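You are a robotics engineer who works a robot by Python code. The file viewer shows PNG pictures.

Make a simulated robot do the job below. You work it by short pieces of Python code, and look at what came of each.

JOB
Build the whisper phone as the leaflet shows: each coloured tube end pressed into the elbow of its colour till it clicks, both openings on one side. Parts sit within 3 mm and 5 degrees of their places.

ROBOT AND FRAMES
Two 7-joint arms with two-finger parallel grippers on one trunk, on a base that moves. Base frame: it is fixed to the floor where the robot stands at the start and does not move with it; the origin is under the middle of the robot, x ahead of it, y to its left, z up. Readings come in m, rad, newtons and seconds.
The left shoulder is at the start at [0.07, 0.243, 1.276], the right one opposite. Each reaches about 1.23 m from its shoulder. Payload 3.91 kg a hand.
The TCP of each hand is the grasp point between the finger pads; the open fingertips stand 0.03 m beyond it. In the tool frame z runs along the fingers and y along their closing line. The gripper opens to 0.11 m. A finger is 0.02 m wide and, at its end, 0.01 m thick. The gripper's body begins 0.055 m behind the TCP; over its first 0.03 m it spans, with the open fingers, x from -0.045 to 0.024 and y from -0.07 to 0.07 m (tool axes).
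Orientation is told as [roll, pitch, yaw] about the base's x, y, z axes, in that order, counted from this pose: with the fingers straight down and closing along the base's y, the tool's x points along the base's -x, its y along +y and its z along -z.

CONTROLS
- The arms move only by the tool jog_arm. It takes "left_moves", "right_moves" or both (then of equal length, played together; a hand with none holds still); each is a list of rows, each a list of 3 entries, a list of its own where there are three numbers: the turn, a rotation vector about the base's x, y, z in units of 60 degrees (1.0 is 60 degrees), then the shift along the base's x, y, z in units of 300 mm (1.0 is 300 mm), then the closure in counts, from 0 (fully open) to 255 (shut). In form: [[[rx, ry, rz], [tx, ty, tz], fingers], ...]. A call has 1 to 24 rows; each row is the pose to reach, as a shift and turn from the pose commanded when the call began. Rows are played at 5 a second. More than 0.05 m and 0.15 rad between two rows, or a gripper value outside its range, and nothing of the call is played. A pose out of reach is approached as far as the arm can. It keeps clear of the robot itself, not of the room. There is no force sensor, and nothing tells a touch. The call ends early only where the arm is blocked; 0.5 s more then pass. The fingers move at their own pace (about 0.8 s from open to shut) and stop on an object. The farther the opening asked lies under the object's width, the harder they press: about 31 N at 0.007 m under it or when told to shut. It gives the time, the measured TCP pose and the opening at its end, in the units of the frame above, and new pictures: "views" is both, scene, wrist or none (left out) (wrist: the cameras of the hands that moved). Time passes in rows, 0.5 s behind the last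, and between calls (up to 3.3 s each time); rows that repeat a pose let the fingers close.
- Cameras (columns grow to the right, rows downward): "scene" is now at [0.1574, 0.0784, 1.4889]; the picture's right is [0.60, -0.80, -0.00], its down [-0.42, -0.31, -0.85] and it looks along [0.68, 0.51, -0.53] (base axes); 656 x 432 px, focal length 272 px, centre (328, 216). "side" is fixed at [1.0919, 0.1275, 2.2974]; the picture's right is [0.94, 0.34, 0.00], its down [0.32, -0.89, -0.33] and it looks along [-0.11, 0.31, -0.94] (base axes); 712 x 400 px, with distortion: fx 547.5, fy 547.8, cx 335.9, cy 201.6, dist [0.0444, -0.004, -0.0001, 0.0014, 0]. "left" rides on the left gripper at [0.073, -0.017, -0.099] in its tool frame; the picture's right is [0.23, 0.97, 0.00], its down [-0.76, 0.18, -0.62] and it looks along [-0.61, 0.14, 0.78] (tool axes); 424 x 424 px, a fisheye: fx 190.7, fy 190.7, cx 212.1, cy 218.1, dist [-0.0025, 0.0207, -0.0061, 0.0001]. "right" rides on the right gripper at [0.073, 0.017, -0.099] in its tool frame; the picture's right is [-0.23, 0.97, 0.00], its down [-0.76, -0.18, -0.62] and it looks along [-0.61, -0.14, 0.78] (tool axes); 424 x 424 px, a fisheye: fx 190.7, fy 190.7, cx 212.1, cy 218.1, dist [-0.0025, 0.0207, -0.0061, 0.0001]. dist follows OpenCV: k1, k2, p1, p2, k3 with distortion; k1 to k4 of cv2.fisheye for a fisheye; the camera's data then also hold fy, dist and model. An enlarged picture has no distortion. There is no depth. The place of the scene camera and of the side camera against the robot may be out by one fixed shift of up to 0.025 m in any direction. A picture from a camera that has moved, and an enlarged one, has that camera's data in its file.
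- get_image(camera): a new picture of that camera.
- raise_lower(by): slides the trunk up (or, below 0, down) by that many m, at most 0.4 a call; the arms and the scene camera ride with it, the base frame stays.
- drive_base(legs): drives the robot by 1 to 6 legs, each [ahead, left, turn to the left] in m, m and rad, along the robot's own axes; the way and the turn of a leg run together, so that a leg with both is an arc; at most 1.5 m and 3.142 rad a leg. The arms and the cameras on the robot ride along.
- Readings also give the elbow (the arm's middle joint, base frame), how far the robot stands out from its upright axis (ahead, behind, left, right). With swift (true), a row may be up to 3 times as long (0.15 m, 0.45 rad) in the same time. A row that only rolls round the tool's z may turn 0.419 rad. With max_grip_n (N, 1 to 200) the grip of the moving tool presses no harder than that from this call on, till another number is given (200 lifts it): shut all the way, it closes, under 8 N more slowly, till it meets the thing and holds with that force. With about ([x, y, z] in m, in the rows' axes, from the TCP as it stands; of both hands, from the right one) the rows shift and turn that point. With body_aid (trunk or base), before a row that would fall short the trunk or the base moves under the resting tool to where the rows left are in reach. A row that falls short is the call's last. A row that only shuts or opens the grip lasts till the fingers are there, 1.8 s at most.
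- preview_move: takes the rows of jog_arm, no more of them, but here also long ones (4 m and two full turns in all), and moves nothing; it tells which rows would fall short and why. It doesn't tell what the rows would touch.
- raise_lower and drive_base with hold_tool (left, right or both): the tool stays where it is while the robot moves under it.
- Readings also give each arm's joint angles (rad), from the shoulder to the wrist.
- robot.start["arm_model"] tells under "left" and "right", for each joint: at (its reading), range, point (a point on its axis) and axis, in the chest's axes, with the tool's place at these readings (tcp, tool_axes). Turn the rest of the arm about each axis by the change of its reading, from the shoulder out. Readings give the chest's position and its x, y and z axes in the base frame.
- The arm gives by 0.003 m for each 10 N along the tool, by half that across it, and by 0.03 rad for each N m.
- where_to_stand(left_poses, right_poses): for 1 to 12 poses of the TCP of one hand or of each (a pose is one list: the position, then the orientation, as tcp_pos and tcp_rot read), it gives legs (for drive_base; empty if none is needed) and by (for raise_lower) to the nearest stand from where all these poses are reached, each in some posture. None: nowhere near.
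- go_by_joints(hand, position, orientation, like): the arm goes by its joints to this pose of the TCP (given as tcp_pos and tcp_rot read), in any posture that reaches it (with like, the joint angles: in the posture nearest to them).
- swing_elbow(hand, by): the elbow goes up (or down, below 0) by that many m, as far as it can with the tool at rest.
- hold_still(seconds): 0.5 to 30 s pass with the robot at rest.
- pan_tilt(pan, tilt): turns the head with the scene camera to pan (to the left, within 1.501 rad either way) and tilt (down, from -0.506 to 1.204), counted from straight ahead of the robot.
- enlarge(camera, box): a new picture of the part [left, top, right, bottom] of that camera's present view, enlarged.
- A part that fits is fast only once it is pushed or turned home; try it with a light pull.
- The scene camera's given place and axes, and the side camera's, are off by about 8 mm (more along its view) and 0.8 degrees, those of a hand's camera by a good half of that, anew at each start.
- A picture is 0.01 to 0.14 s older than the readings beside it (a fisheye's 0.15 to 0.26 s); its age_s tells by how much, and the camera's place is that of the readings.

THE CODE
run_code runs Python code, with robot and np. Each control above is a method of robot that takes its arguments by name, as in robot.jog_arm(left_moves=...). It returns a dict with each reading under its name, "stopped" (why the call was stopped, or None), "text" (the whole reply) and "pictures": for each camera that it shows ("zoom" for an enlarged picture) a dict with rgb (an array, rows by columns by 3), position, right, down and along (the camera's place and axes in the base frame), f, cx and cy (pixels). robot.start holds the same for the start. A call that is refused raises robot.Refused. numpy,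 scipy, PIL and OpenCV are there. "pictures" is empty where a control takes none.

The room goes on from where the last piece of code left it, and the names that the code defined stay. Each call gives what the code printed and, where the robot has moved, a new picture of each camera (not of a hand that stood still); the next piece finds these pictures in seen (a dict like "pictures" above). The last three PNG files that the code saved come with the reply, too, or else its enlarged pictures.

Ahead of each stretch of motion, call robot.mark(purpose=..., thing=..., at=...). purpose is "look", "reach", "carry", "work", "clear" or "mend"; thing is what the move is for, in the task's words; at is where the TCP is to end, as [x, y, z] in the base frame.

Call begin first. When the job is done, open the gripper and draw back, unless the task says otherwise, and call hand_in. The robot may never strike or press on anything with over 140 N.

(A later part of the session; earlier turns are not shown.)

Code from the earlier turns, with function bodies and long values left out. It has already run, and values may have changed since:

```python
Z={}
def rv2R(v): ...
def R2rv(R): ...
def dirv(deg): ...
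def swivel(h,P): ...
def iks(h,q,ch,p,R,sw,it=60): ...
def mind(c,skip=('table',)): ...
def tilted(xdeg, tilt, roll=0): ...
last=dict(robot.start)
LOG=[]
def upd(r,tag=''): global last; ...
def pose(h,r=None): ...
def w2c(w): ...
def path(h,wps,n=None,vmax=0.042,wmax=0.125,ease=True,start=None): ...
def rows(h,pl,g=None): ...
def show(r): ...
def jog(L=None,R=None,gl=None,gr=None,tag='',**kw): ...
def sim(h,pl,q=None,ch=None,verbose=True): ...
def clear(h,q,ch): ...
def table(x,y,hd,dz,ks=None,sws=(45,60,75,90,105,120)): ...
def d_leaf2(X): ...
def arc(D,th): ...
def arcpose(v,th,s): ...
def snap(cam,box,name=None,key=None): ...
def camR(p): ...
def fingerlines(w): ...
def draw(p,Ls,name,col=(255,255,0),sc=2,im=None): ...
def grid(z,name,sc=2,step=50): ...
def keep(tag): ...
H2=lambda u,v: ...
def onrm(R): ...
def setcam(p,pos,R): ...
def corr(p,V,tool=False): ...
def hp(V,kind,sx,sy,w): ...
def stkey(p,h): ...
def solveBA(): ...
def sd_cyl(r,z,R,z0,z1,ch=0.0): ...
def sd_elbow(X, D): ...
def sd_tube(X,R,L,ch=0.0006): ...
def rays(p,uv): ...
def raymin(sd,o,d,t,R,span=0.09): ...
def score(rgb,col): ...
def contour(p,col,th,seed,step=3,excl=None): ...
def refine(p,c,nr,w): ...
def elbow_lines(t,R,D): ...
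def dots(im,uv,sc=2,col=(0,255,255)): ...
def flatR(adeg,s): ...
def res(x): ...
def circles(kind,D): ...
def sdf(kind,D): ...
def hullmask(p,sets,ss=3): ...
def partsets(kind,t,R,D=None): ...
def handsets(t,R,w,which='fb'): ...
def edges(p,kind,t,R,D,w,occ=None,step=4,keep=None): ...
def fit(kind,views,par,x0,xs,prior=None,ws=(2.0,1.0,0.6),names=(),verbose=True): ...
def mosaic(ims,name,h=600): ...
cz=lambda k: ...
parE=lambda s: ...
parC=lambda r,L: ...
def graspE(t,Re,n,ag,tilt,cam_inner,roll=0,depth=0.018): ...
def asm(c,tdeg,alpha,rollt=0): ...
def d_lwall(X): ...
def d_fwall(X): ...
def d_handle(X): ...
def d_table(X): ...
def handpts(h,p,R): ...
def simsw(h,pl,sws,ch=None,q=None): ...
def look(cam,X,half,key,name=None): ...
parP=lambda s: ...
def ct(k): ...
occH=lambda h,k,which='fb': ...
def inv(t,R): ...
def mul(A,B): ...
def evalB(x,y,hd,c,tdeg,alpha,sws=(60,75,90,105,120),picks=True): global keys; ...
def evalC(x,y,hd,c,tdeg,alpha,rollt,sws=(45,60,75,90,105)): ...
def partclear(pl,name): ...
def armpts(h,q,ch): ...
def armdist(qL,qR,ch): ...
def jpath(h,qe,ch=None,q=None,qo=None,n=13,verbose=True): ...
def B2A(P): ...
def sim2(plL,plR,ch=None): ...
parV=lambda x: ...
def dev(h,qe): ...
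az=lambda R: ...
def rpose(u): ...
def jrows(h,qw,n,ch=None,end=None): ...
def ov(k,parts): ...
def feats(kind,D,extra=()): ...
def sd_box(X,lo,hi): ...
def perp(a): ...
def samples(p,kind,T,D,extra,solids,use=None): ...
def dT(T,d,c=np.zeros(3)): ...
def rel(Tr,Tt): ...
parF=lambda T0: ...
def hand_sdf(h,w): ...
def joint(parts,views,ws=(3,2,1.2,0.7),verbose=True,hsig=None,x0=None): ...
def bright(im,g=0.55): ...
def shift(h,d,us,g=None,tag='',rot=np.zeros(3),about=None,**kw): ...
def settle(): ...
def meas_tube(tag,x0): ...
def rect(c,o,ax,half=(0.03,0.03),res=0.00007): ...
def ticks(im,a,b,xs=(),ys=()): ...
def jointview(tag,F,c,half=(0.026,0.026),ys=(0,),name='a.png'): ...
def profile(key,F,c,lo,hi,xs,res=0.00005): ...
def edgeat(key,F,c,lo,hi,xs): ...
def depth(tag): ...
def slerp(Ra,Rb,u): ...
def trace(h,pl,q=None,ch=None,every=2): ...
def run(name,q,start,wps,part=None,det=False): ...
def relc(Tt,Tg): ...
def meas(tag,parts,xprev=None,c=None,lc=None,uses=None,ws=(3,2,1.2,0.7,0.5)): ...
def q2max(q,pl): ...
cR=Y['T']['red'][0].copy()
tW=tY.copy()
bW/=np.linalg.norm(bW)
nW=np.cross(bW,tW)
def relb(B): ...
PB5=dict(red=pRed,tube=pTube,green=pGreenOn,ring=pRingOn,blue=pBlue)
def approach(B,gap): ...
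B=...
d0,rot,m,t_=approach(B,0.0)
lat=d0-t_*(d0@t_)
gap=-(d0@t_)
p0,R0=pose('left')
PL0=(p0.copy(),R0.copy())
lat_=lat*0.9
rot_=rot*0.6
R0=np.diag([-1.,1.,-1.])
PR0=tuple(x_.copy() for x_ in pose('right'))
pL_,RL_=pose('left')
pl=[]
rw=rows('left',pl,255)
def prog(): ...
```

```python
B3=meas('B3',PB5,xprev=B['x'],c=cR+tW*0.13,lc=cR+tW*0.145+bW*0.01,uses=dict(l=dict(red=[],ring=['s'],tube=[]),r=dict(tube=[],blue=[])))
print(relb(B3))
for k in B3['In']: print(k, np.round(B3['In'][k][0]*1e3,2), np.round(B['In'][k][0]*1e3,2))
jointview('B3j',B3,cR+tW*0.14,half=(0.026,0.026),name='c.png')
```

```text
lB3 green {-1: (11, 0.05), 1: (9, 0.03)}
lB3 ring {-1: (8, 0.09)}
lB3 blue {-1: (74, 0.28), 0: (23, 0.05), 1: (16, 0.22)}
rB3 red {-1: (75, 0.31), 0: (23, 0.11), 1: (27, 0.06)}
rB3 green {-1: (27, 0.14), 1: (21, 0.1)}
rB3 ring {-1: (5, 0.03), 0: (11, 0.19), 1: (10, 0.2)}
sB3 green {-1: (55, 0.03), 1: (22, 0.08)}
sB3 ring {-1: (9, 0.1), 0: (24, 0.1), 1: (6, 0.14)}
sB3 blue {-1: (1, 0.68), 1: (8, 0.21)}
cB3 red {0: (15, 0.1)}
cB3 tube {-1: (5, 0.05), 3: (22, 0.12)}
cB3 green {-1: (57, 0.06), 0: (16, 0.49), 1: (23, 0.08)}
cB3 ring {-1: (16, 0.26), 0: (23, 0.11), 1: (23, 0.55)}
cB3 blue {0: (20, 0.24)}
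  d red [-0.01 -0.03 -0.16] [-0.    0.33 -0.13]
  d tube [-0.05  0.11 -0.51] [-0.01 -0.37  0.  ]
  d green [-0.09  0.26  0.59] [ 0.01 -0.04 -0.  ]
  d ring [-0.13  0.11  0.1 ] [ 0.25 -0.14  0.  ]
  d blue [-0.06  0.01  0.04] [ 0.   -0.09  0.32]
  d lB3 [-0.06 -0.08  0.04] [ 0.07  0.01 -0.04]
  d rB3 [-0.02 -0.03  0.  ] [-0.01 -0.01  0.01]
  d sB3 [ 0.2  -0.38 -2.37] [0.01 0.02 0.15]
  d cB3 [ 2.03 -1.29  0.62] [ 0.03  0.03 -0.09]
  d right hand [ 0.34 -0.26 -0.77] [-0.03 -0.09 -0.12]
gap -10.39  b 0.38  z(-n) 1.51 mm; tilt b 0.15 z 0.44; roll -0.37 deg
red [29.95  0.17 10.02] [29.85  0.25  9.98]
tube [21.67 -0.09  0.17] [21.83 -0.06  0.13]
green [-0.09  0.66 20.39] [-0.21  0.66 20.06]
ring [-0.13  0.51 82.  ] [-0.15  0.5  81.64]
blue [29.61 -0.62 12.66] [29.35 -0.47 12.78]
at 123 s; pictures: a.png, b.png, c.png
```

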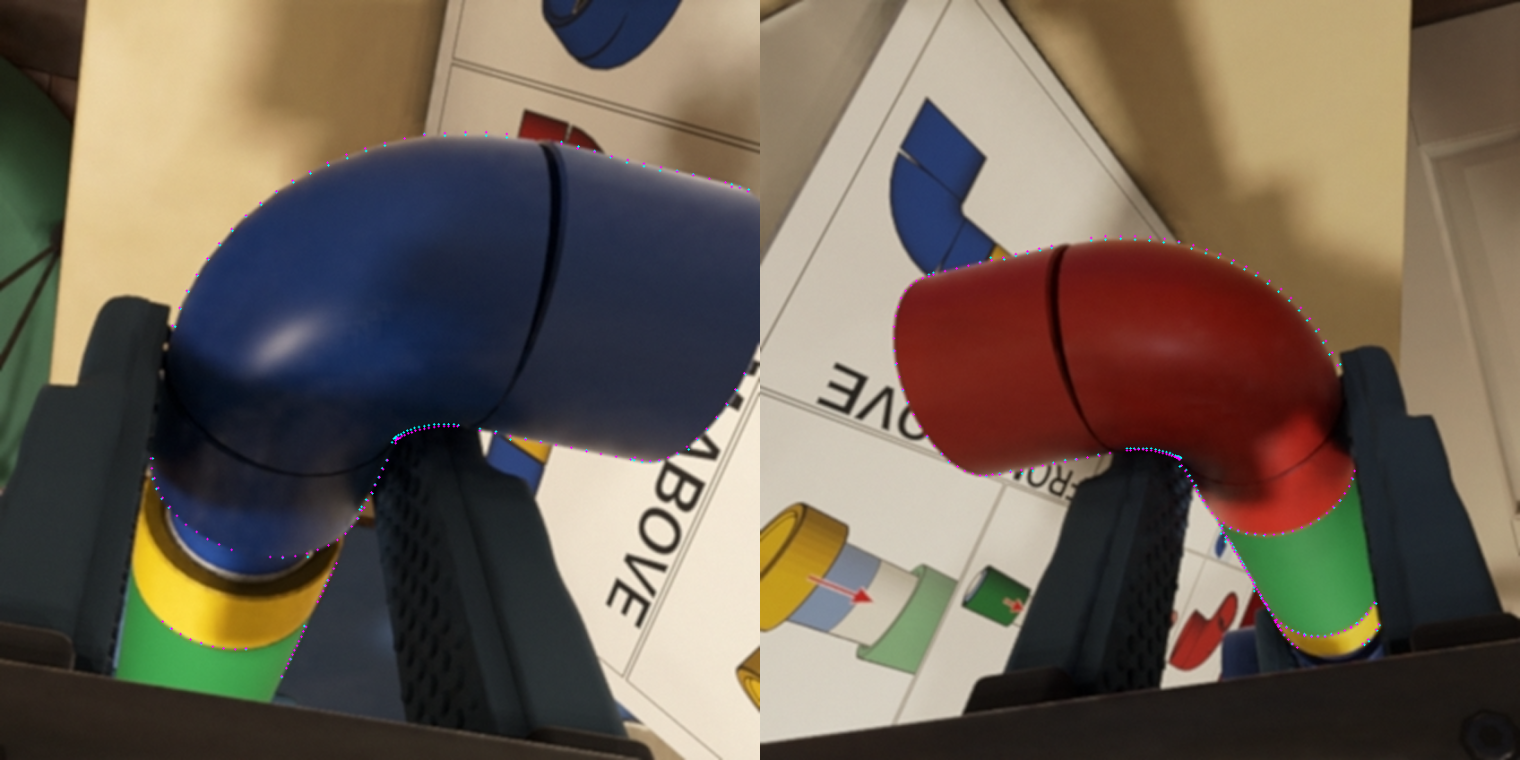

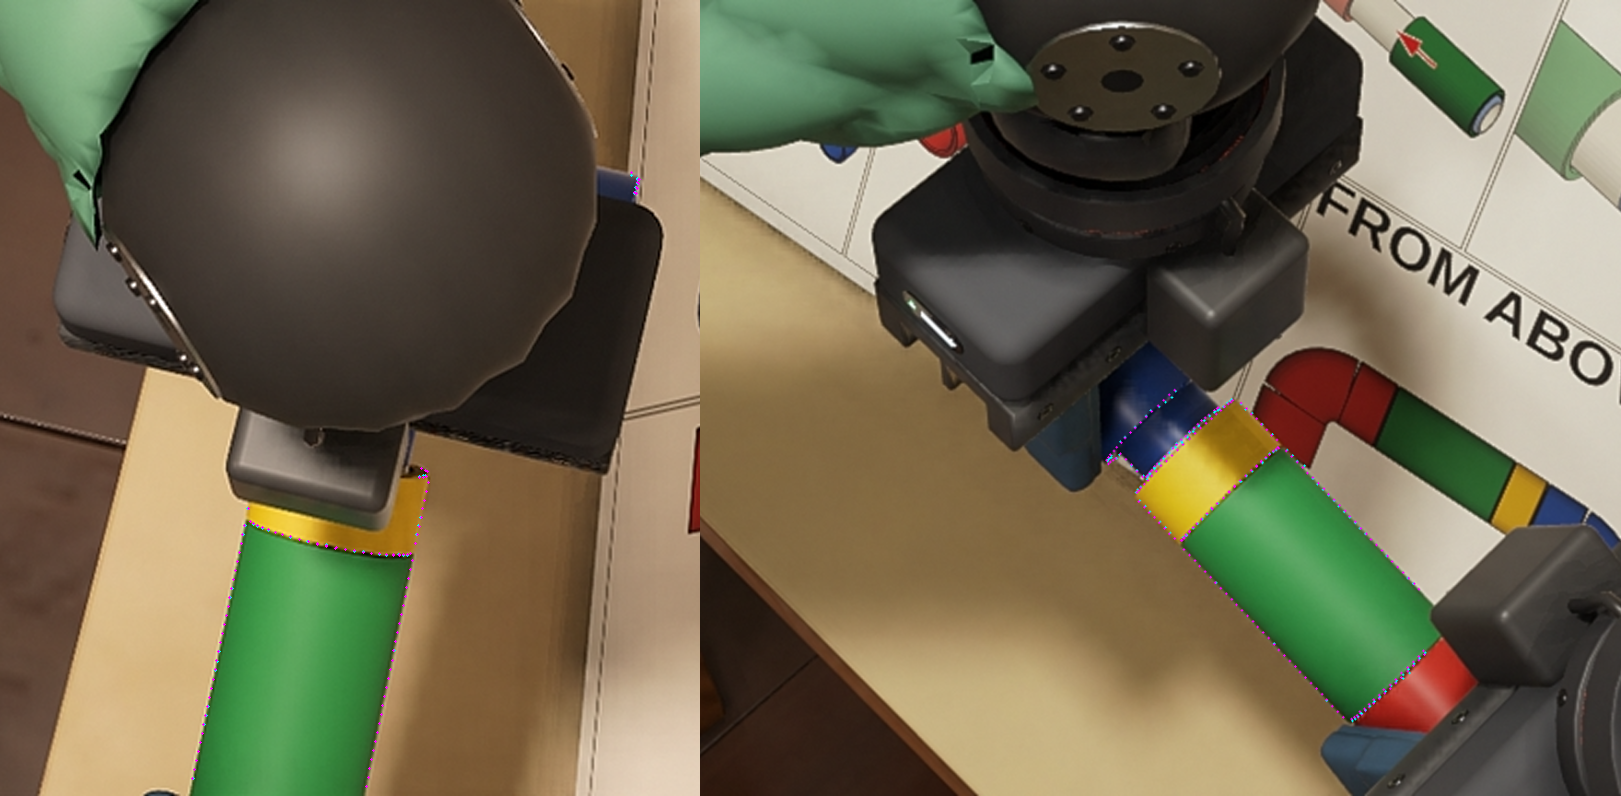

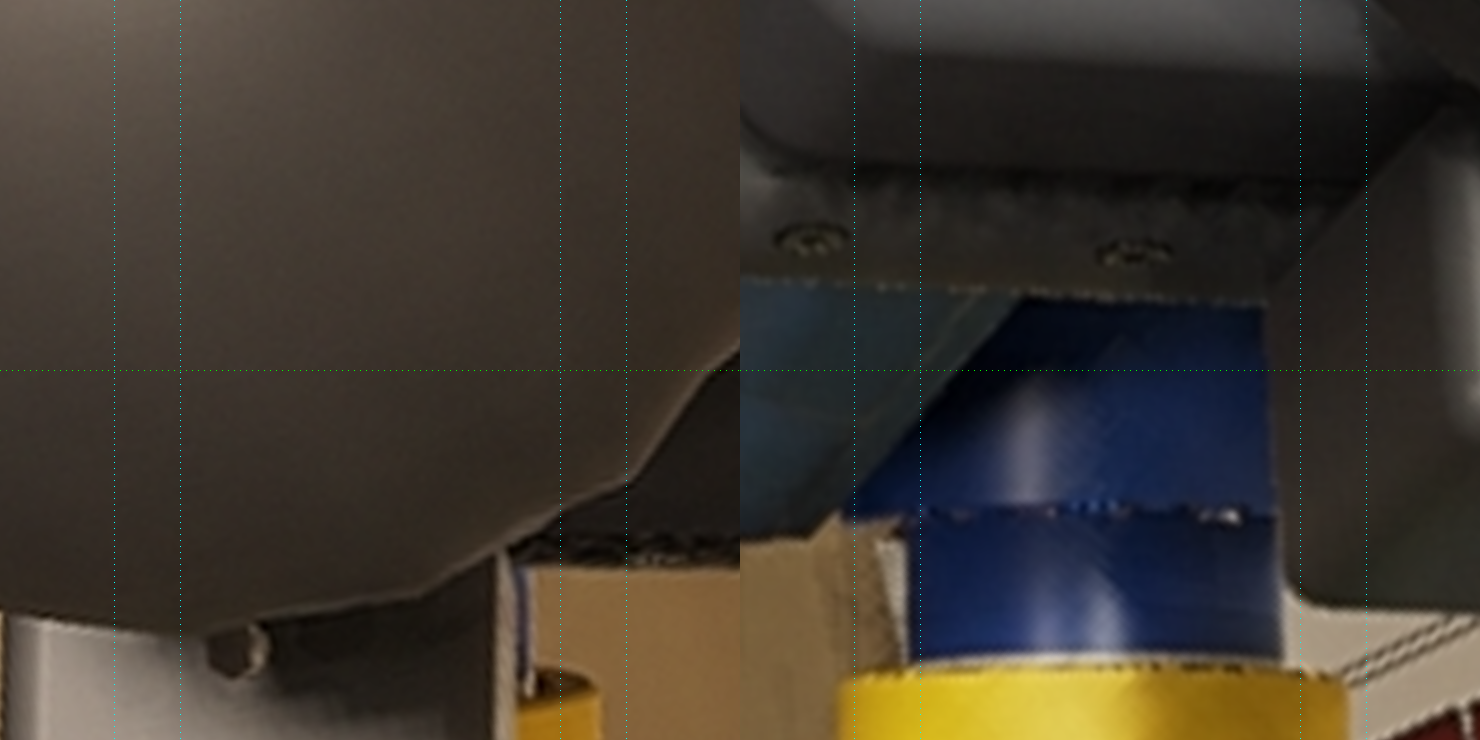

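```python
prog()
print(B3['H'].keys() if isinstance(B3['H'],dict) else B3['H'])
for k in B3['H']: print(k,B3['H'][k][0],B['H'][k][0],(B3['H'][k][0]-B['H'][k][0])@t_*1e3)
```

```text
left along 15.40 b 0.04 n -0.42 | right along 0.07 b -0.01 n 0.12 | closed up 15.33 rot L [ 0.0117 -0.1138 -0.0066] rot R [0.1022 0.1083 0.064 ]
dict_keys(['left', 'right', None])
left [0.99   0.3838 0.9802] [0.9883 0.3983 0.9851] -15.395826244286239
right [1.0045 0.2684 0.9439] [1.0043 0.2702 0.9446] -1.9544934001924996
None [0. 0. 0.] [0. 0. 0.] 0.0
at 123 s; pictures: none, as the robot has not moved
```

```python
PL1=tuple(x_.copy() for x_ in pose('left'))
robot.mark(purpose='work',thing='blue elbow onto the blue tube end, till it clicks',at=(PL1[0]-t_*0.012).tolist())
r=shift('left',-t_*0.018+nW*0.0003,[1/6,2/6,3/6,4/6,5/6,1],g=255,tag='press blue 2')
prog()
B4=meas('B4',PB5,xprev=B3['x'],c=cR+tW*0.12,lc=cR+tW*0.135+bW*0.01,uses=dict(l=dict(red=[],ring=['s'],tube=[]),r=dict(tube=[],blue=[]),c=dict(tube=[]),s=dict(tube=[])))
print(relb(B4))
for k in B4['In']: print(k, np.round(B4['In'][k][0]*1e3,2), np.round(B3['In'][k][0]*1e3,2))
jointview('B4j',B4,cR+tW*0.12,half=(0.026,0.026),name='c.png')
```

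```text
stopped: None clock 124.7
left [0.9934, 0.3712, 0.9756] [0.002, 0.068, -1.473] w 0.0351 q [-0.133  0.932 -0.468  2.407  0.654 -1.735 -0.84 ] elb [0.5743, 0.6303, 1.1407] sw 63.7
right [1.0042, 0.2655, 0.9403] [-0.003, -0.585, 1.692] w 0.0354 q [ 1.672 -0.216 -2.538  2.105  0.049 -0.651  1.874] elb [1.2875, 0.0192, 1.4992] sw 134.6
base [0.6879, -0.0319, 0.252] chest [0.6928, -0.0199, 1.475] [-0.922, 0.018]
left along 29.08 b 1.99 n -1.05 | right along 4.40 b -0.42 n -1.79 | closed up 24.68 rot L [ 0.593  -0.1702 -0.3009] rot R [-0.4155  0.0932  0.0381]
lB4 green {-1: (17, 0.04), 1: (13, 0.01)}
lB4 ring {-1: (5, 0.08)}
lB4 blue {-1: (73, 0.35), 0: (24, 0.12), 1: (23, 0.11)}
rB4 red {-1: (75, 0.3), 0: (23, 0.06), 1: (27, 0.08)}
rB4 green {-1: (27, 0.13), 1: (22, 0.14)}
rB4 ring {-1: (5, 0.09), 0: (9, 0.05), 1: (8, 0.22)}
sB4 green {-1: (54, 0.03), 0: (2, 0.48), 1: (2, 0.03)}
sB4 ring {-1: (3, 0.09), 0: (4, 0.04)}
sB4 blue {-1: (2, 0.19), 1: (11, 0.16)}
cB4 red {0: (15, 0.07)}
cB4 green {-1: (57, 0.07), 0: (16, 0.54), 1: (22, 0.14)}
cB4 ring {-1: (10, 0.16), 0: (22, 0.12), 1: (15, 0.16)}
cB4 blue {0: (13, 0.16)}
  d red [ 0.07  0.03 -0.2 ] [-0.05  0.65 -0.01]
  d tube [-0.04  0.03 -0.06] [0.18 0.12 0.  ]
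  d green [-0.19  0.12  0.08] [ 0.05  0.03 -0.  ]
  d ring [ 0.02 -0.01 -0.43] [ 0.15  0.17 -0.  ]
  d blue [-0.07 -0.18  0.52] [-0.24 -0.22  0.53]
  d lB4 [-0.05 -0.08  0.21] [ 0.09 -0.03  0.07]
  d rB4 [-0.02  0.    0.04] [ 0.04 -0.01  0.03]
  d sB4 [ 0.54 -1.39 -0.3 ] [0.05 0.03 0.06]
  d cB4 [ 0.88 -2.34  2.92] [ 0.05  0.01 -0.06]
  d right hand [-1.62 -0.93 -0.62] [ 0.01 -0.05  0.01]
gap -21.83  b 0.41  z(-n) 0.22 mm; tilt b -0.60 z -0.02; roll -0.32 deg
red [29.91  0.17 10.18] [29.95  0.17 10.02]
tube [22.11 -0.07  0.08] [21.67 -0.09  0.17]
green [-0.19  0.52 19.88] [-0.09  0.66 20.39]
ring [ 0.02  0.39 81.47] [-0.13  0.51 82.  ]
blue [29.51 -0.93 12.26] [29.61 -0.62 12.66]
at 125 s; pictures: scene, right, left, side, a.png, b.png, c.png
```

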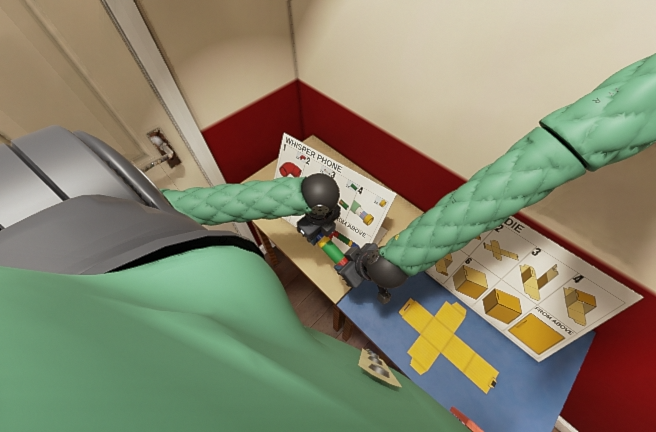

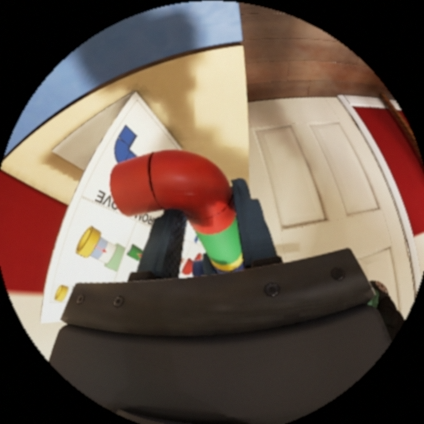

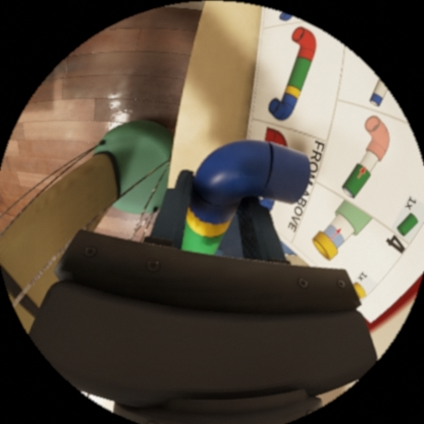

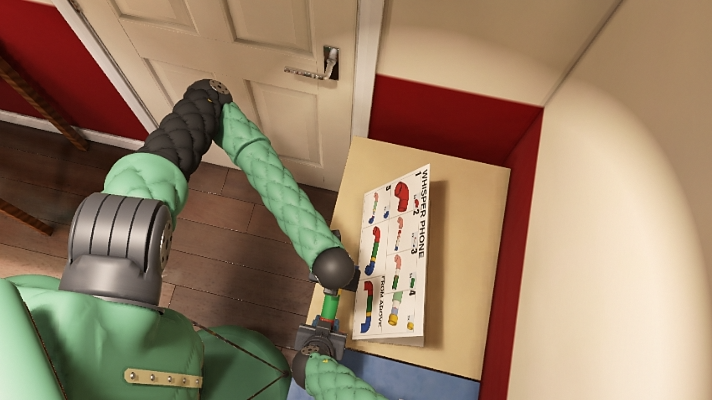

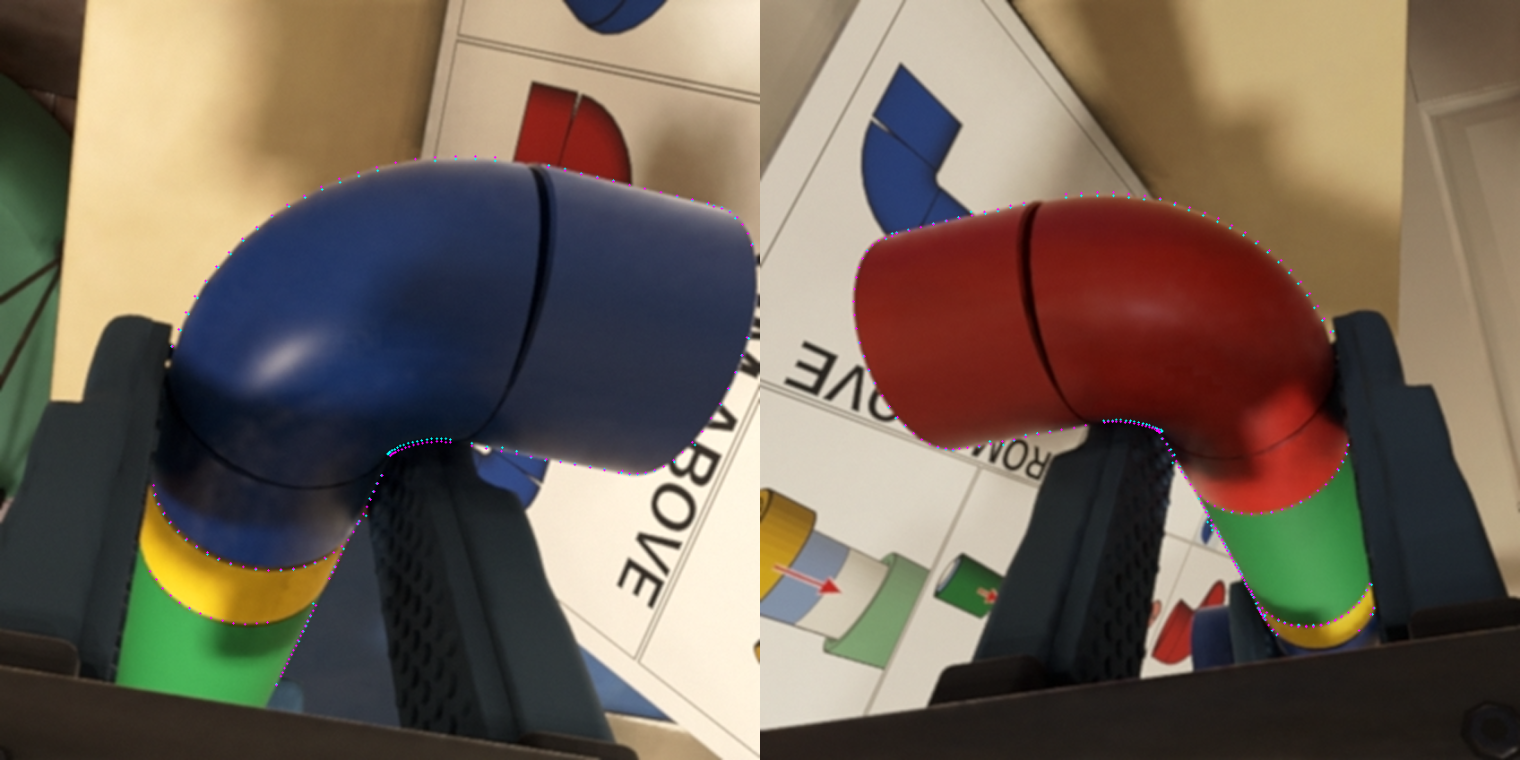

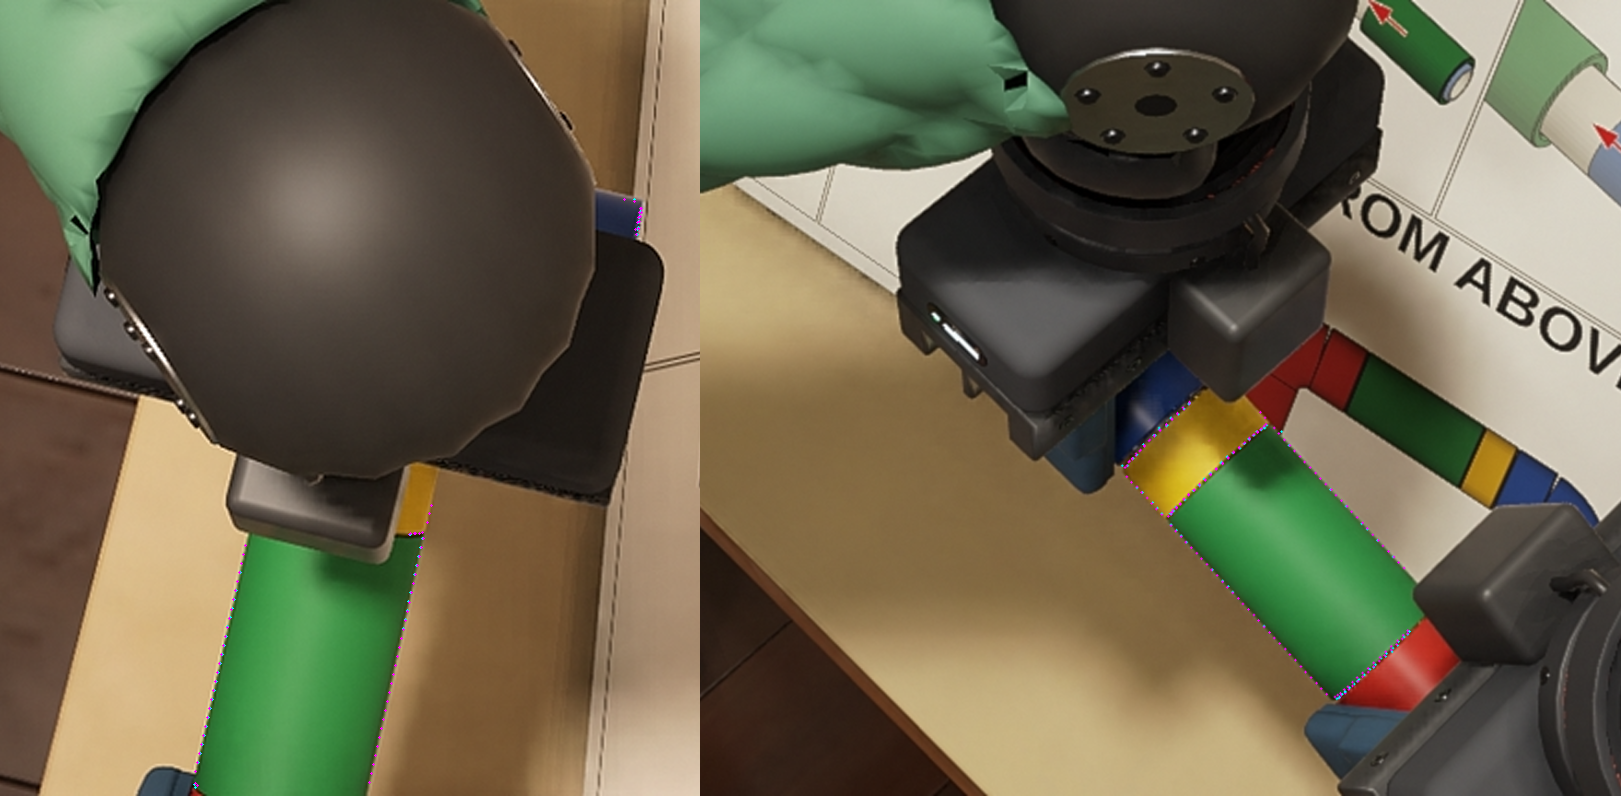

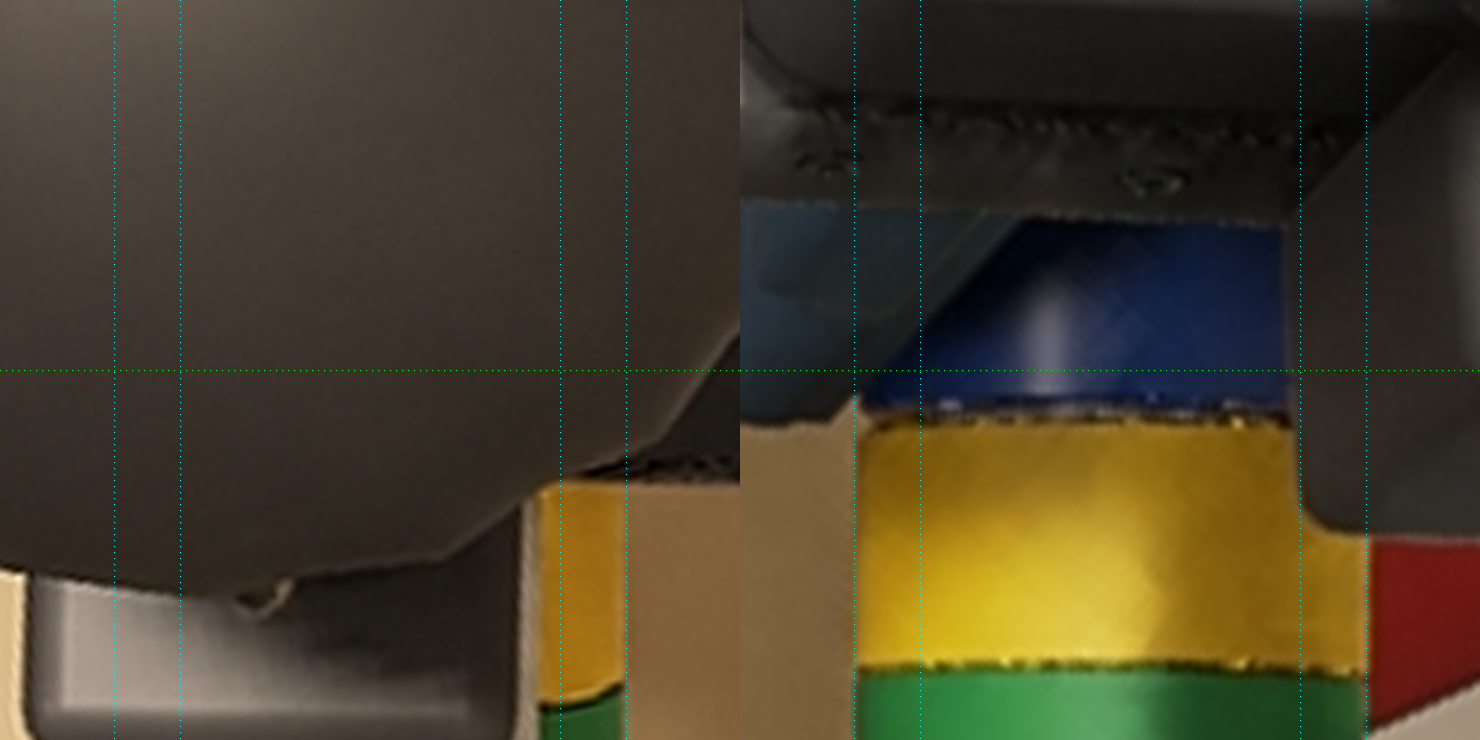

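```python
robot.mark(purpose='work',thing='light pull on the blue elbow to check the click',at=(pose('left')[0]+t_*0.007).tolist())
r=shift('left',t_*0.0118,[0.3,0.6,0.85,1],g=255,tag='pull blue')
prog()
B5=meas('B5',PB5,xprev=B4['x'],c=cR+tW*0.12,lc=cR+tW*0.135+bW*0.01,uses=dict(l=dict(red=[],ring=['s'],tube=[]),r=dict(tube=[],blue=[]),c=dict(tube=[]),s=dict(tube=[])))
print(relb(B5))
for k in B5['In']: print(k, np.round(B5['In'][k][0]*1e3,2), np.round(B4['In'][k][0]*1e3,2))
for G_ in (B3,B4,B5): print('corner distance',np.linalg.norm(G_['T']['blue'][0]-G_['T']['red'][0])*1e3,'red corner along',(G_['T']['red'][0]-cR)@t_*1e3)
jointview('B5j',B5,cR+tW*0.09,half=(0.026,0.06),name='c.png')
```

```text
stopped: None clock 126.0
left [0.9907, 0.3789, 0.9779] [0.002, 0.065, -1.471] w 0.0351 q [-0.143  0.949 -0.452  2.409  0.672 -1.717 -0.843] elb [0.5714, 0.6356, 1.1452] sw 65.0
right [1.0051, 0.2684, 0.9445] [-0.003, -0.593, 1.694] w 0.0354 q [ 1.672 -0.216 -2.532  2.101  0.047 -0.649  1.874] elb [1.2862, 0.0177, 1.5004] sw 134.3
base [0.6879, -0.0319, 0.252] chest [0.6927, -0.0196, 1.475] [-0.922, 0.018]
left along 20.80 b 0.18 n -1.17 | right along 0.50 b 0.81 n 1.41 | closed up 20.30 rot L [ 0.4221 -0.187  -0.186 ] rot R [0.0394 0.1485 0.1533]
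lB5 green {-1: (13, 0.01), 1: (7, 0.28)}
lB5 ring {-1: (8, 0.21)}
lB5 blue {-1: (74, 0.35), 0: (19, 0.14), 1: (12, 0.25)}
rB5 red {-1: (75, 0.32), 0: (23, 0.05), 1: (28, 0.11)}
rB5 green {-1: (27, 0.22), 0: (11, 0.15), 1: (17, 0.1)}
rB5 ring {-1: (5, 0.06), 1: (7, 0.1)}
sB5 red {0: (2, 0.11)}
sB5 green {-1: (59, 0.04), 0: (6, 0.08)}
sB5 ring {-1: (5, 0.03), 0: (2, 0.16)}
sB5 blue {1: (10, 0.49)}
cB5 red {0: (14, 0.11)}
cB5 green {-1: (57, 0.11), 0: (16, 0.23), 1: (23, 0.27)}
cB5 ring {-1: (12, 0.08), 0: (23, 0.08), 1: (16, 0.21)}
cB5 blue {0: (17, 0.49)}
  d red [ 0.07 -0.12 -0.21] [-0.04  0.67 -0.08]
  d tube [-0.11 -0.02 -0.13] [ 0.32 -0.06  0.  ]
  d green [-0.32 -0.03 -0.19] [ 0.09  0.05 -0.  ]
  d ring [-0.1  -0.07 -0.53] [ 0.07  0.02 -0.  ]
  d blue [0.38 0.12 0.17] [-0.09 -0.07  1.32]
  d lB5 [ 0.06 -0.12  0.12] [ 0.09  0.09 -0.03]
  d rB5 [0.08 0.04 0.09] [ 0.04 -0.02  0.05]
  d sB5 [-1.1  -0.9  -2.43] [ 0.02 -0.03  0.09]
  d cB5 [ 1.24 -0.86 -0.06] [ 0.02  0.01 -0.04]
  d right hand [-3.52  2.56 -0.41] [ 0.   -0.01  0.05]
gap -19.92  b 2.10  z(-n) 5.30 mm; tilt b -1.18 z 0.58; roll -0.49 deg
red [29.91  0.29 10.18] [29.91  0.17 10.18]
tube [22.04 -0.14  0.03] [22.11 -0.07  0.08]
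green [-0.32  0.37 19.61] [-0.19  0.52 19.88]
ring [-0.1   0.33 81.37] [ 0.02  0.39 81.47]
blue [29.14 -1.06 12.63] [29.51 -0.93 12.26]
corner distance 173.28639747416474 red corner along -2.589962350059572
corner distance 162.27885973613454 red corner along -5.08742512859985
corner distance 164.21156054292507 red corner along 0.7868880109587686
at 126 s; pictures: scene, right, left, side, a.png, b.png, c.png
```

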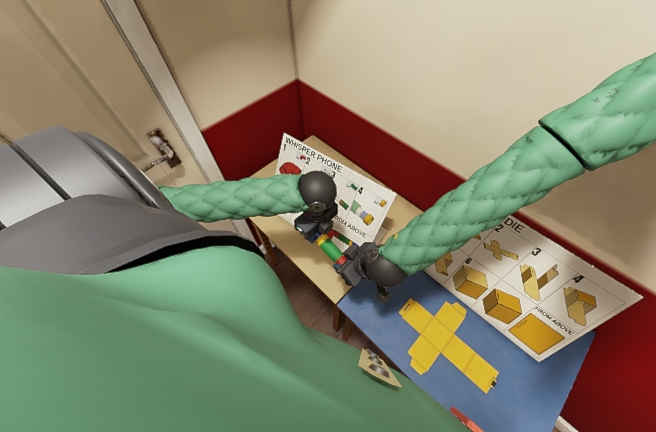

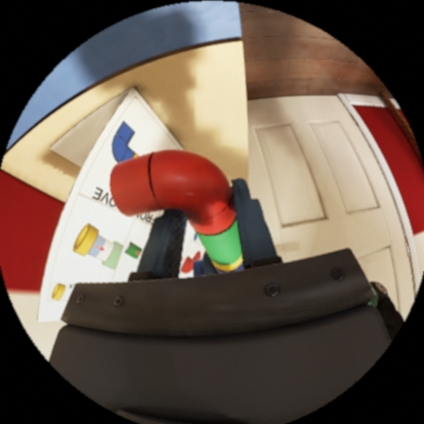

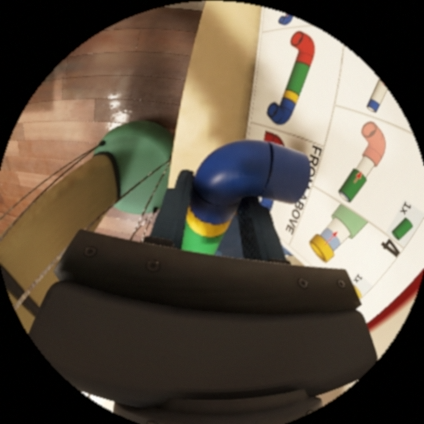

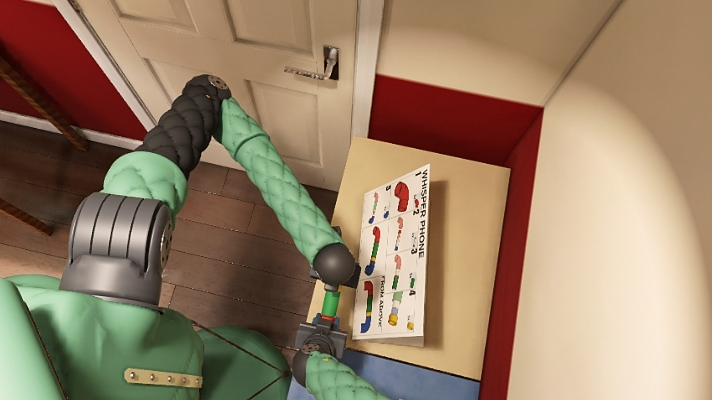

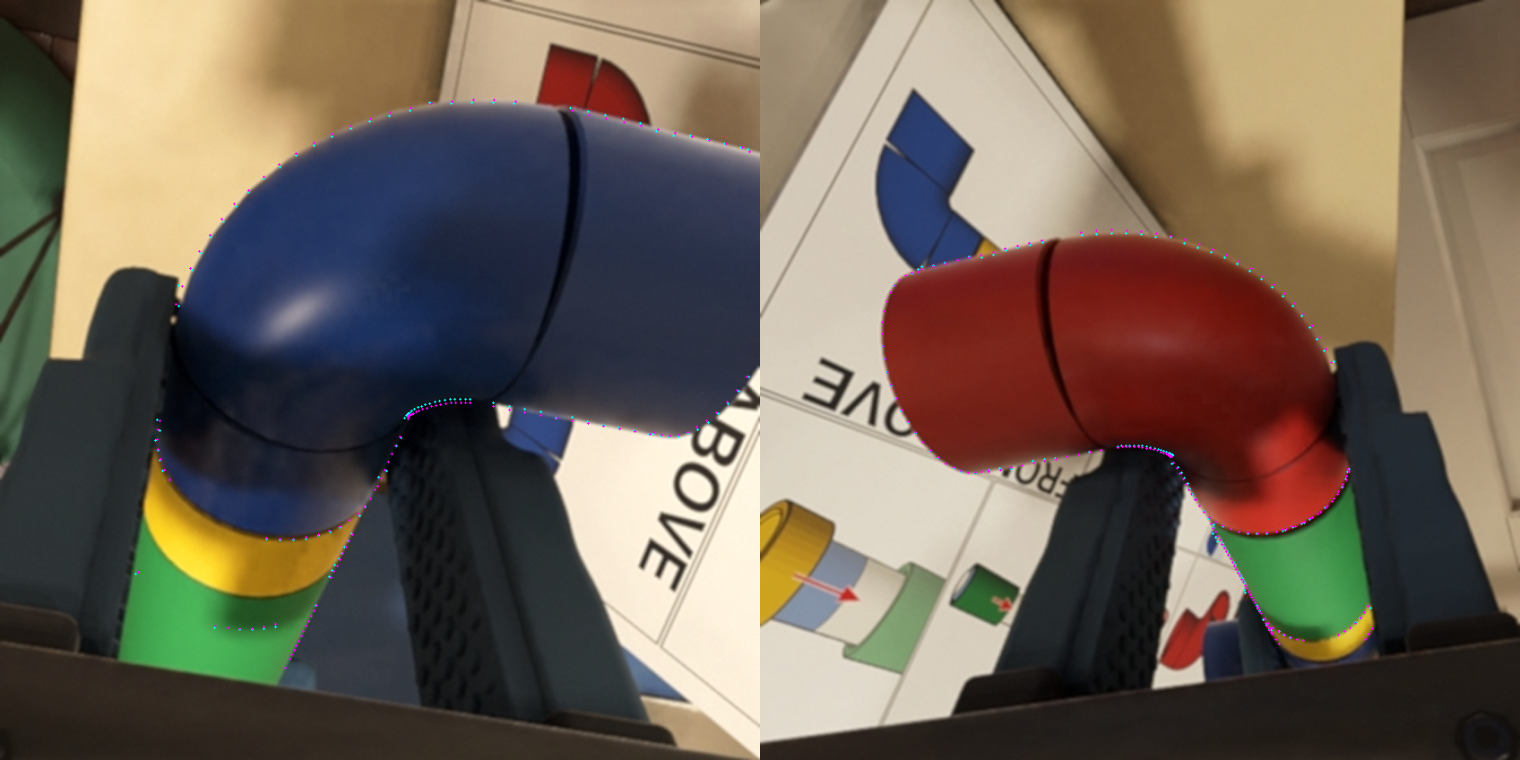

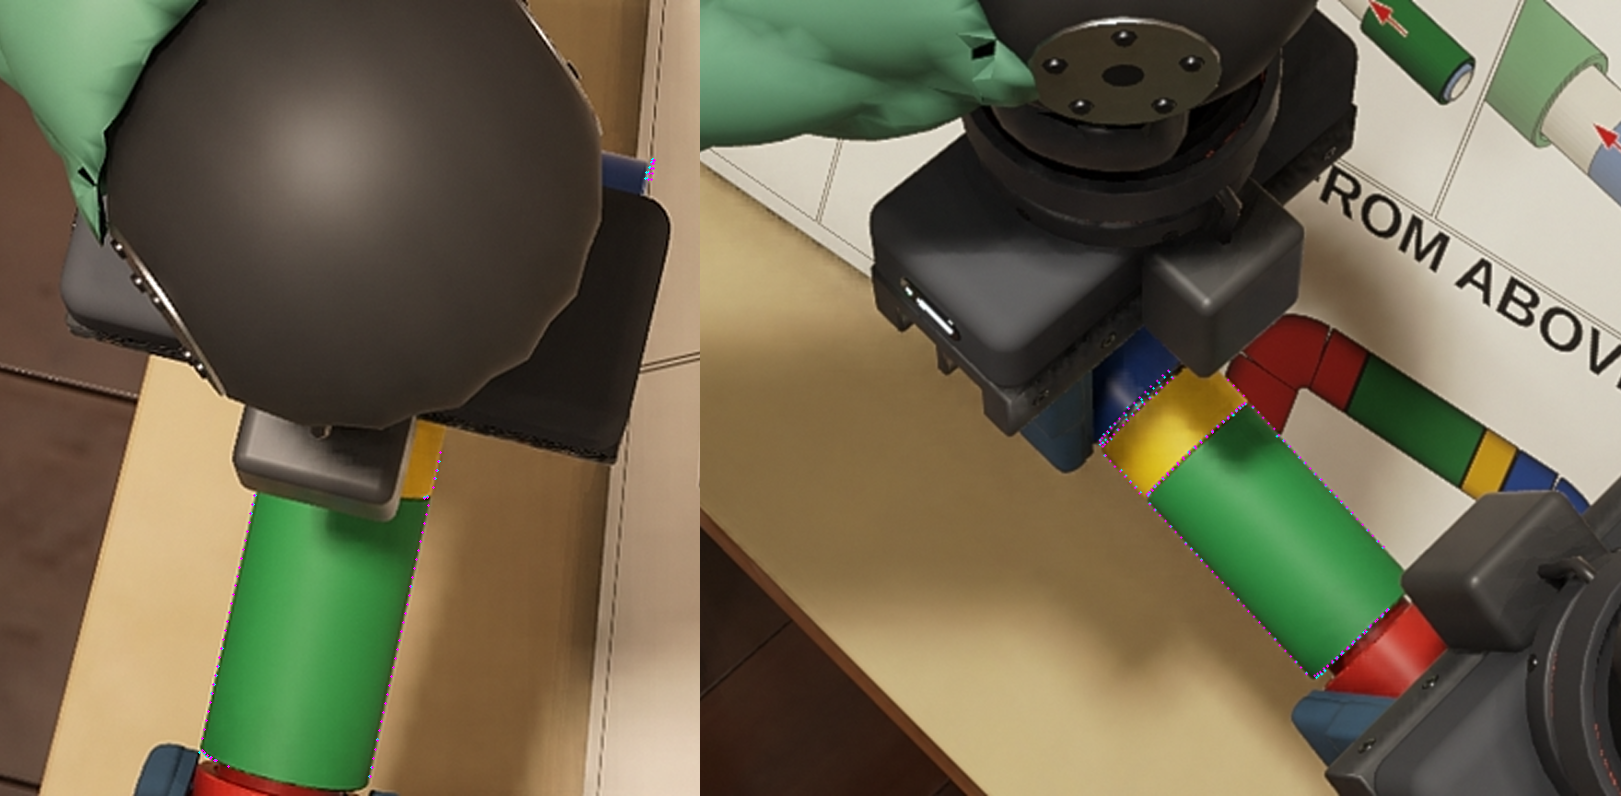

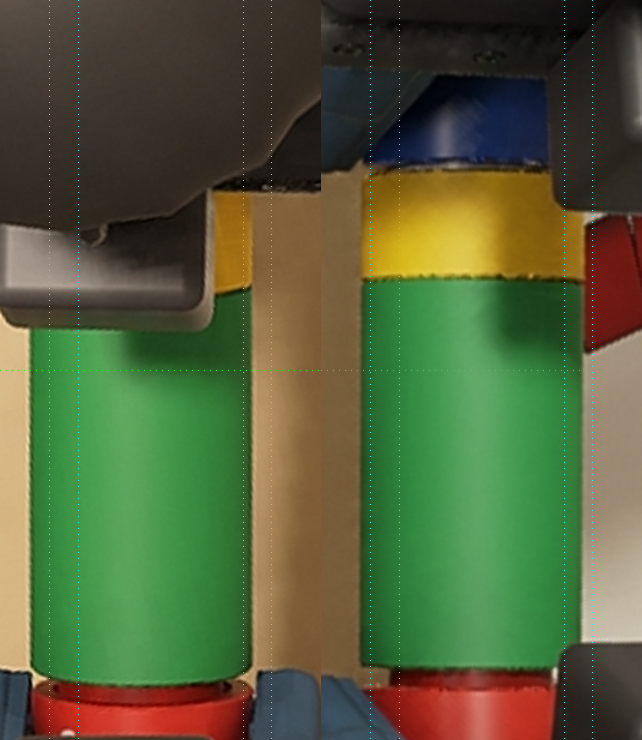

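```python
print(list(Z.keys()))
for tg,rd in LOG:
    if 'left_tcp_pos' in rd: print(tg,'|',round(rd.get('time',rd.get('clock',0)) or 0,1),np.round(rd['left_tcp_pos'],4),np.round(rd['right_tcp_pos'],4),round(rd.get('left_opening',0) or 0,4))
print([k for k in last])
jointview('B5r',B5,cR+tW*0.042,half=(0.026,0.02),name='a.png')
jointview('B5b',B5,cR+tW*0.122,half=(0.026,0.02),name='b.png')
```

```text
['s1', 's2', 'c1', 's3', 's4', 's5', 'h1', 'h2', 'c2', 'w1', 'w2', 'w3', 'a1', 'a2', 'e1', 'r1', 'l1', 'r2', 'rf56', 'cf1', 'lf60', 'c3', 'l2', 's6', 'A_scene', 'A_left', 'A_right', 'A_side', 's7', 'c4', '0_left', '0_right', '0_scene', '0_side', 's8', 'r3', 'r4', 'r5', 'r6', 'r7', 'l3', 'l4', 'l5', 'c5', 's9', 'l6', 'r8', 'r9', 'cT1', 'sT1', 'lT1', 'rT1', 'sT2', 'cT2', 'cd1', 'cd2', 'sT3', 'cT3', 'cd3', 'sT4', 'cT4', 'lg1', 'ly1', 'lg2', 'cG1', 'sG1', 'lG1', 'rG1', 'cG2', 'sG2', 'lG2', 'rG2', 'sG3', 'cG3', 'ly2', 'sy', 'ly3', 'cY1', 'sY1', 'lY1', 'rY1', 'sY2', 'cY2', 'lb1', 'lb2', 'cB1', 'sB1', 'lB1', 'rB1', 'cB2', 'sB2', 'lB2', 'rB2', 'cB3', 'sB3', 'lB3', 'rB3', 'sB3j', 'cB3j', 'cB4', 'sB4', 'lB4', 'rB4', 'sB4j', 'cB4j', 'cB5', 'sB5', 'lB5', 'rB5', 'sB5j', 'cB5j']
tuck | 0.9 [0.4645 0.6829 1.0976] [0.7309 0.1074 1.0198] 0
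tuckj | 6.1 [0.6113 0.2905 0.9294] [0.7313 0.1067 1.0199] 0
rpre | 11.5 [0.6114 0.2896 0.9296] [ 0.798  -0.0318  0.9592] 0
swing | 13.5 [0.6114 0.2894 0.9296] [ 0.8002 -0.032   0.9601] 0
raise | 16.6 [0.6107 0.2903 1.1298] [ 0.7998 -0.031   1.1596] 0
drive | 24.1 [0.789  0.6618 1.131 ] [1.1606 0.6328 1.1598] 0
rdown1 | 26.8 [0.7902 0.6623 1.1308] [1.2638 0.6574 0.9317] 0
rdown2 | 28.2 [0.7902 0.6623 1.1309] [1.3135 0.6301 0.838 ] 0
hold | 28.7 [0.7903 0.6623 1.1308] [1.3134 0.63   0.8381] 0
grasp red | 30.8 [0.7903 0.6623 1.1308] [1.3133 0.6331 0.796 ] 0
hold | 31.3 [0.7902 0.6623 1.1308] [1.3133 0.6331 0.796 ] 0
lift red | 35.4 [0.79   0.6623 1.1308] [1.0412 0.6457 1.1411] 0
to tube | 38.6 [0.935  0.7506 0.9323] [0.838  0.4241 1.0696] 0
hold | 39.1 [0.9349 0.7507 0.9322] [0.8376 0.424  1.0695] 0
grasp tube | 41.1 [0.9379 0.7534 0.8591] [0.8377 0.4239 1.0695] 0
hold | 41.6 [0.9379 0.7535 0.8592] [0.8377 0.4239 1.0695] 0
flip | 46.8 [0.9379 0.7533 0.8589] [0.7284 0.43   0.9426] 0
tube carry | 50.3 [0.6241 0.5265 0.9659] [0.7279 0.4299 0.9429] 0
turn | 52.5 [0.987  0.4098 0.9674] [1.0054 0.2692 0.9433] 0
head | 53.8 [0.9866 0.4103 0.9673] [1.0054 0.2697 0.9432] 0
tube near | 55.6 [0.9922 0.3883 0.9608] [1.0054 0.2697 0.9431] 0
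hold | 56.1 [0.9922 0.3883 0.9608] [1.0054 0.2697 0.9432] 0
press tube | 58.4 [0.9951 0.3646 0.9535] [1.0052 0.2678 0.9433] 0
hold | 58.9 [0.9951 0.3646 0.9535] [1.0052 0.2677 0.9433] 0
press more | 59.7 [0.9959 0.3628 0.9531] [1.0048 0.2658 0.9429] 0
hold | 60.2 [0.9959 0.3627 0.953 ] [1.0048 0.2658 0.9429] 0
pull | 61.2 [0.994  0.3654 0.9532] [1.0039 0.2698 0.9431] 0
hold | 61.7 [0.9941 0.3656 0.9533] [1.0039 0.27   0.9432] 0
to green | 67.9 [1.2829 0.7868 0.9507] [1.004  0.269  0.9436] 0
swing | 70.3 [1.2824 0.7857 0.9489] [1.0045 0.2692 0.9435] 0
hold | 70.8 [1.2823 0.7855 0.9488] [1.0043 0.2692 0.9434] 0
grasp green | 74.4 [1.3051 0.784  0.8251] [1.0043 0.2693 0.9434] 0
hold | 74.9 [1.3049 0.784  0.825 ] [1.0043 0.2692 0.9435] 0
green carry | 80.1 [0.983  0.4582 0.9816] [1.0043 0.2692 0.9434] 0
hold | 80.6 [0.9829 0.4583 0.9816] [1.0041 0.2692 0.9434] 0
swing | 84.8 [0.9831 0.4581 0.9819] [1.004  0.269  0.9436] 0
hold | 85.3 [0.9831 0.4582 0.9816] [1.0041 0.2692 0.9434] 0
slide green | 88.5 [0.9945 0.3488 0.9488] [1.0044 0.2685 0.9433] 0
hold | 89.0 [0.9944 0.3489 0.9489] [1.0043 0.2687 0.9434] 0
to ring | 95.2 [1.1455 0.8078 0.8497] [1.0042 0.2692 0.9433] 0
hold | 95.7 [1.1456 0.808  0.8499] [1.0042 0.2692 0.9434] 0
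grasp ring | 98.0 [1.1393 0.8017 0.7945] [1.0042 0.2692 0.9433] 0
hold | 98.5 [1.1393 0.8017 0.7945] [1.0042 0.2692 0.9434] 0
ring carry | 104.1 [0.9864 0.4297 0.9736] [1.0042 0.2692 0.9433] 0
hold | 104.6 [0.9862 0.4299 0.9733] [1.0041 0.2692 0.9433] 0
slide ring | 107.1 [0.9913 0.3811 0.9575] [1.0043 0.269  0.9432] 0
hold | 107.6 [0.9911 0.381  0.9572] [1.0042 0.2689 0.9432] 0
to blue | 112.5 [1.012  0.7766 0.8521] [1.0044 0.2692 0.9434] 0
hold | 113.0 [1.0119 0.7767 0.8519] [1.0043 0.2693 0.9432] 0
grasp blue | 115.6 [1.0168 0.7776 0.7961] [1.0042 0.2692 0.9433] 0
hold | 116.1 [1.0168 0.7777 0.7961] [1.0042 0.2692 0.9433] 0
blue carry | 119.6 [0.9896 0.41   0.9889] [1.0042 0.2693 0.9433] 0
hold | 120.1 [0.9892 0.4095 0.9894] [1.0043 0.269  0.9433] 0
blue near | 121.1 [0.9882 0.3981 0.985 ] [1.0041 0.2692 0.9433] 0
hold | 121.6 [0.9883 0.3983 0.9851] [1.0042 0.2692 0.9433] 0
press blue 1 | 123.1 [0.99   0.3838 0.9802] [1.0042 0.2691 0.9434] 0
press blue 2 | 124.7 [0.9934 0.3712 0.9756] [1.0042 0.2655 0.9403] 0
pull blue | 126.0 [0.9907 0.3789 0.9779] [1.0051 0.2684 0.9445] 0
['stopped', 'text', 'clock', 'left_tcp_pos', 'left_tcp_rot', 'left_width', 'left_joint angles', 'left_elbow', 'right_tcp_pos', 'right_tcp_rot', 'right_width', 'right_joint angles', 'right_elbow', 'trunk travel left (down, up)', 'robot x, y, heading', 'stands out', 'chest position', 'chest axes', 'head pan, tilt', 'pictures', 'arm_model', "left joints allow a turn about the tool's z of", 'stopped in row 3 (left hand)', "right joints allow a turn about the tool's z of", 'cut short']
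at 126 s; pictures: a.png, b.png
```

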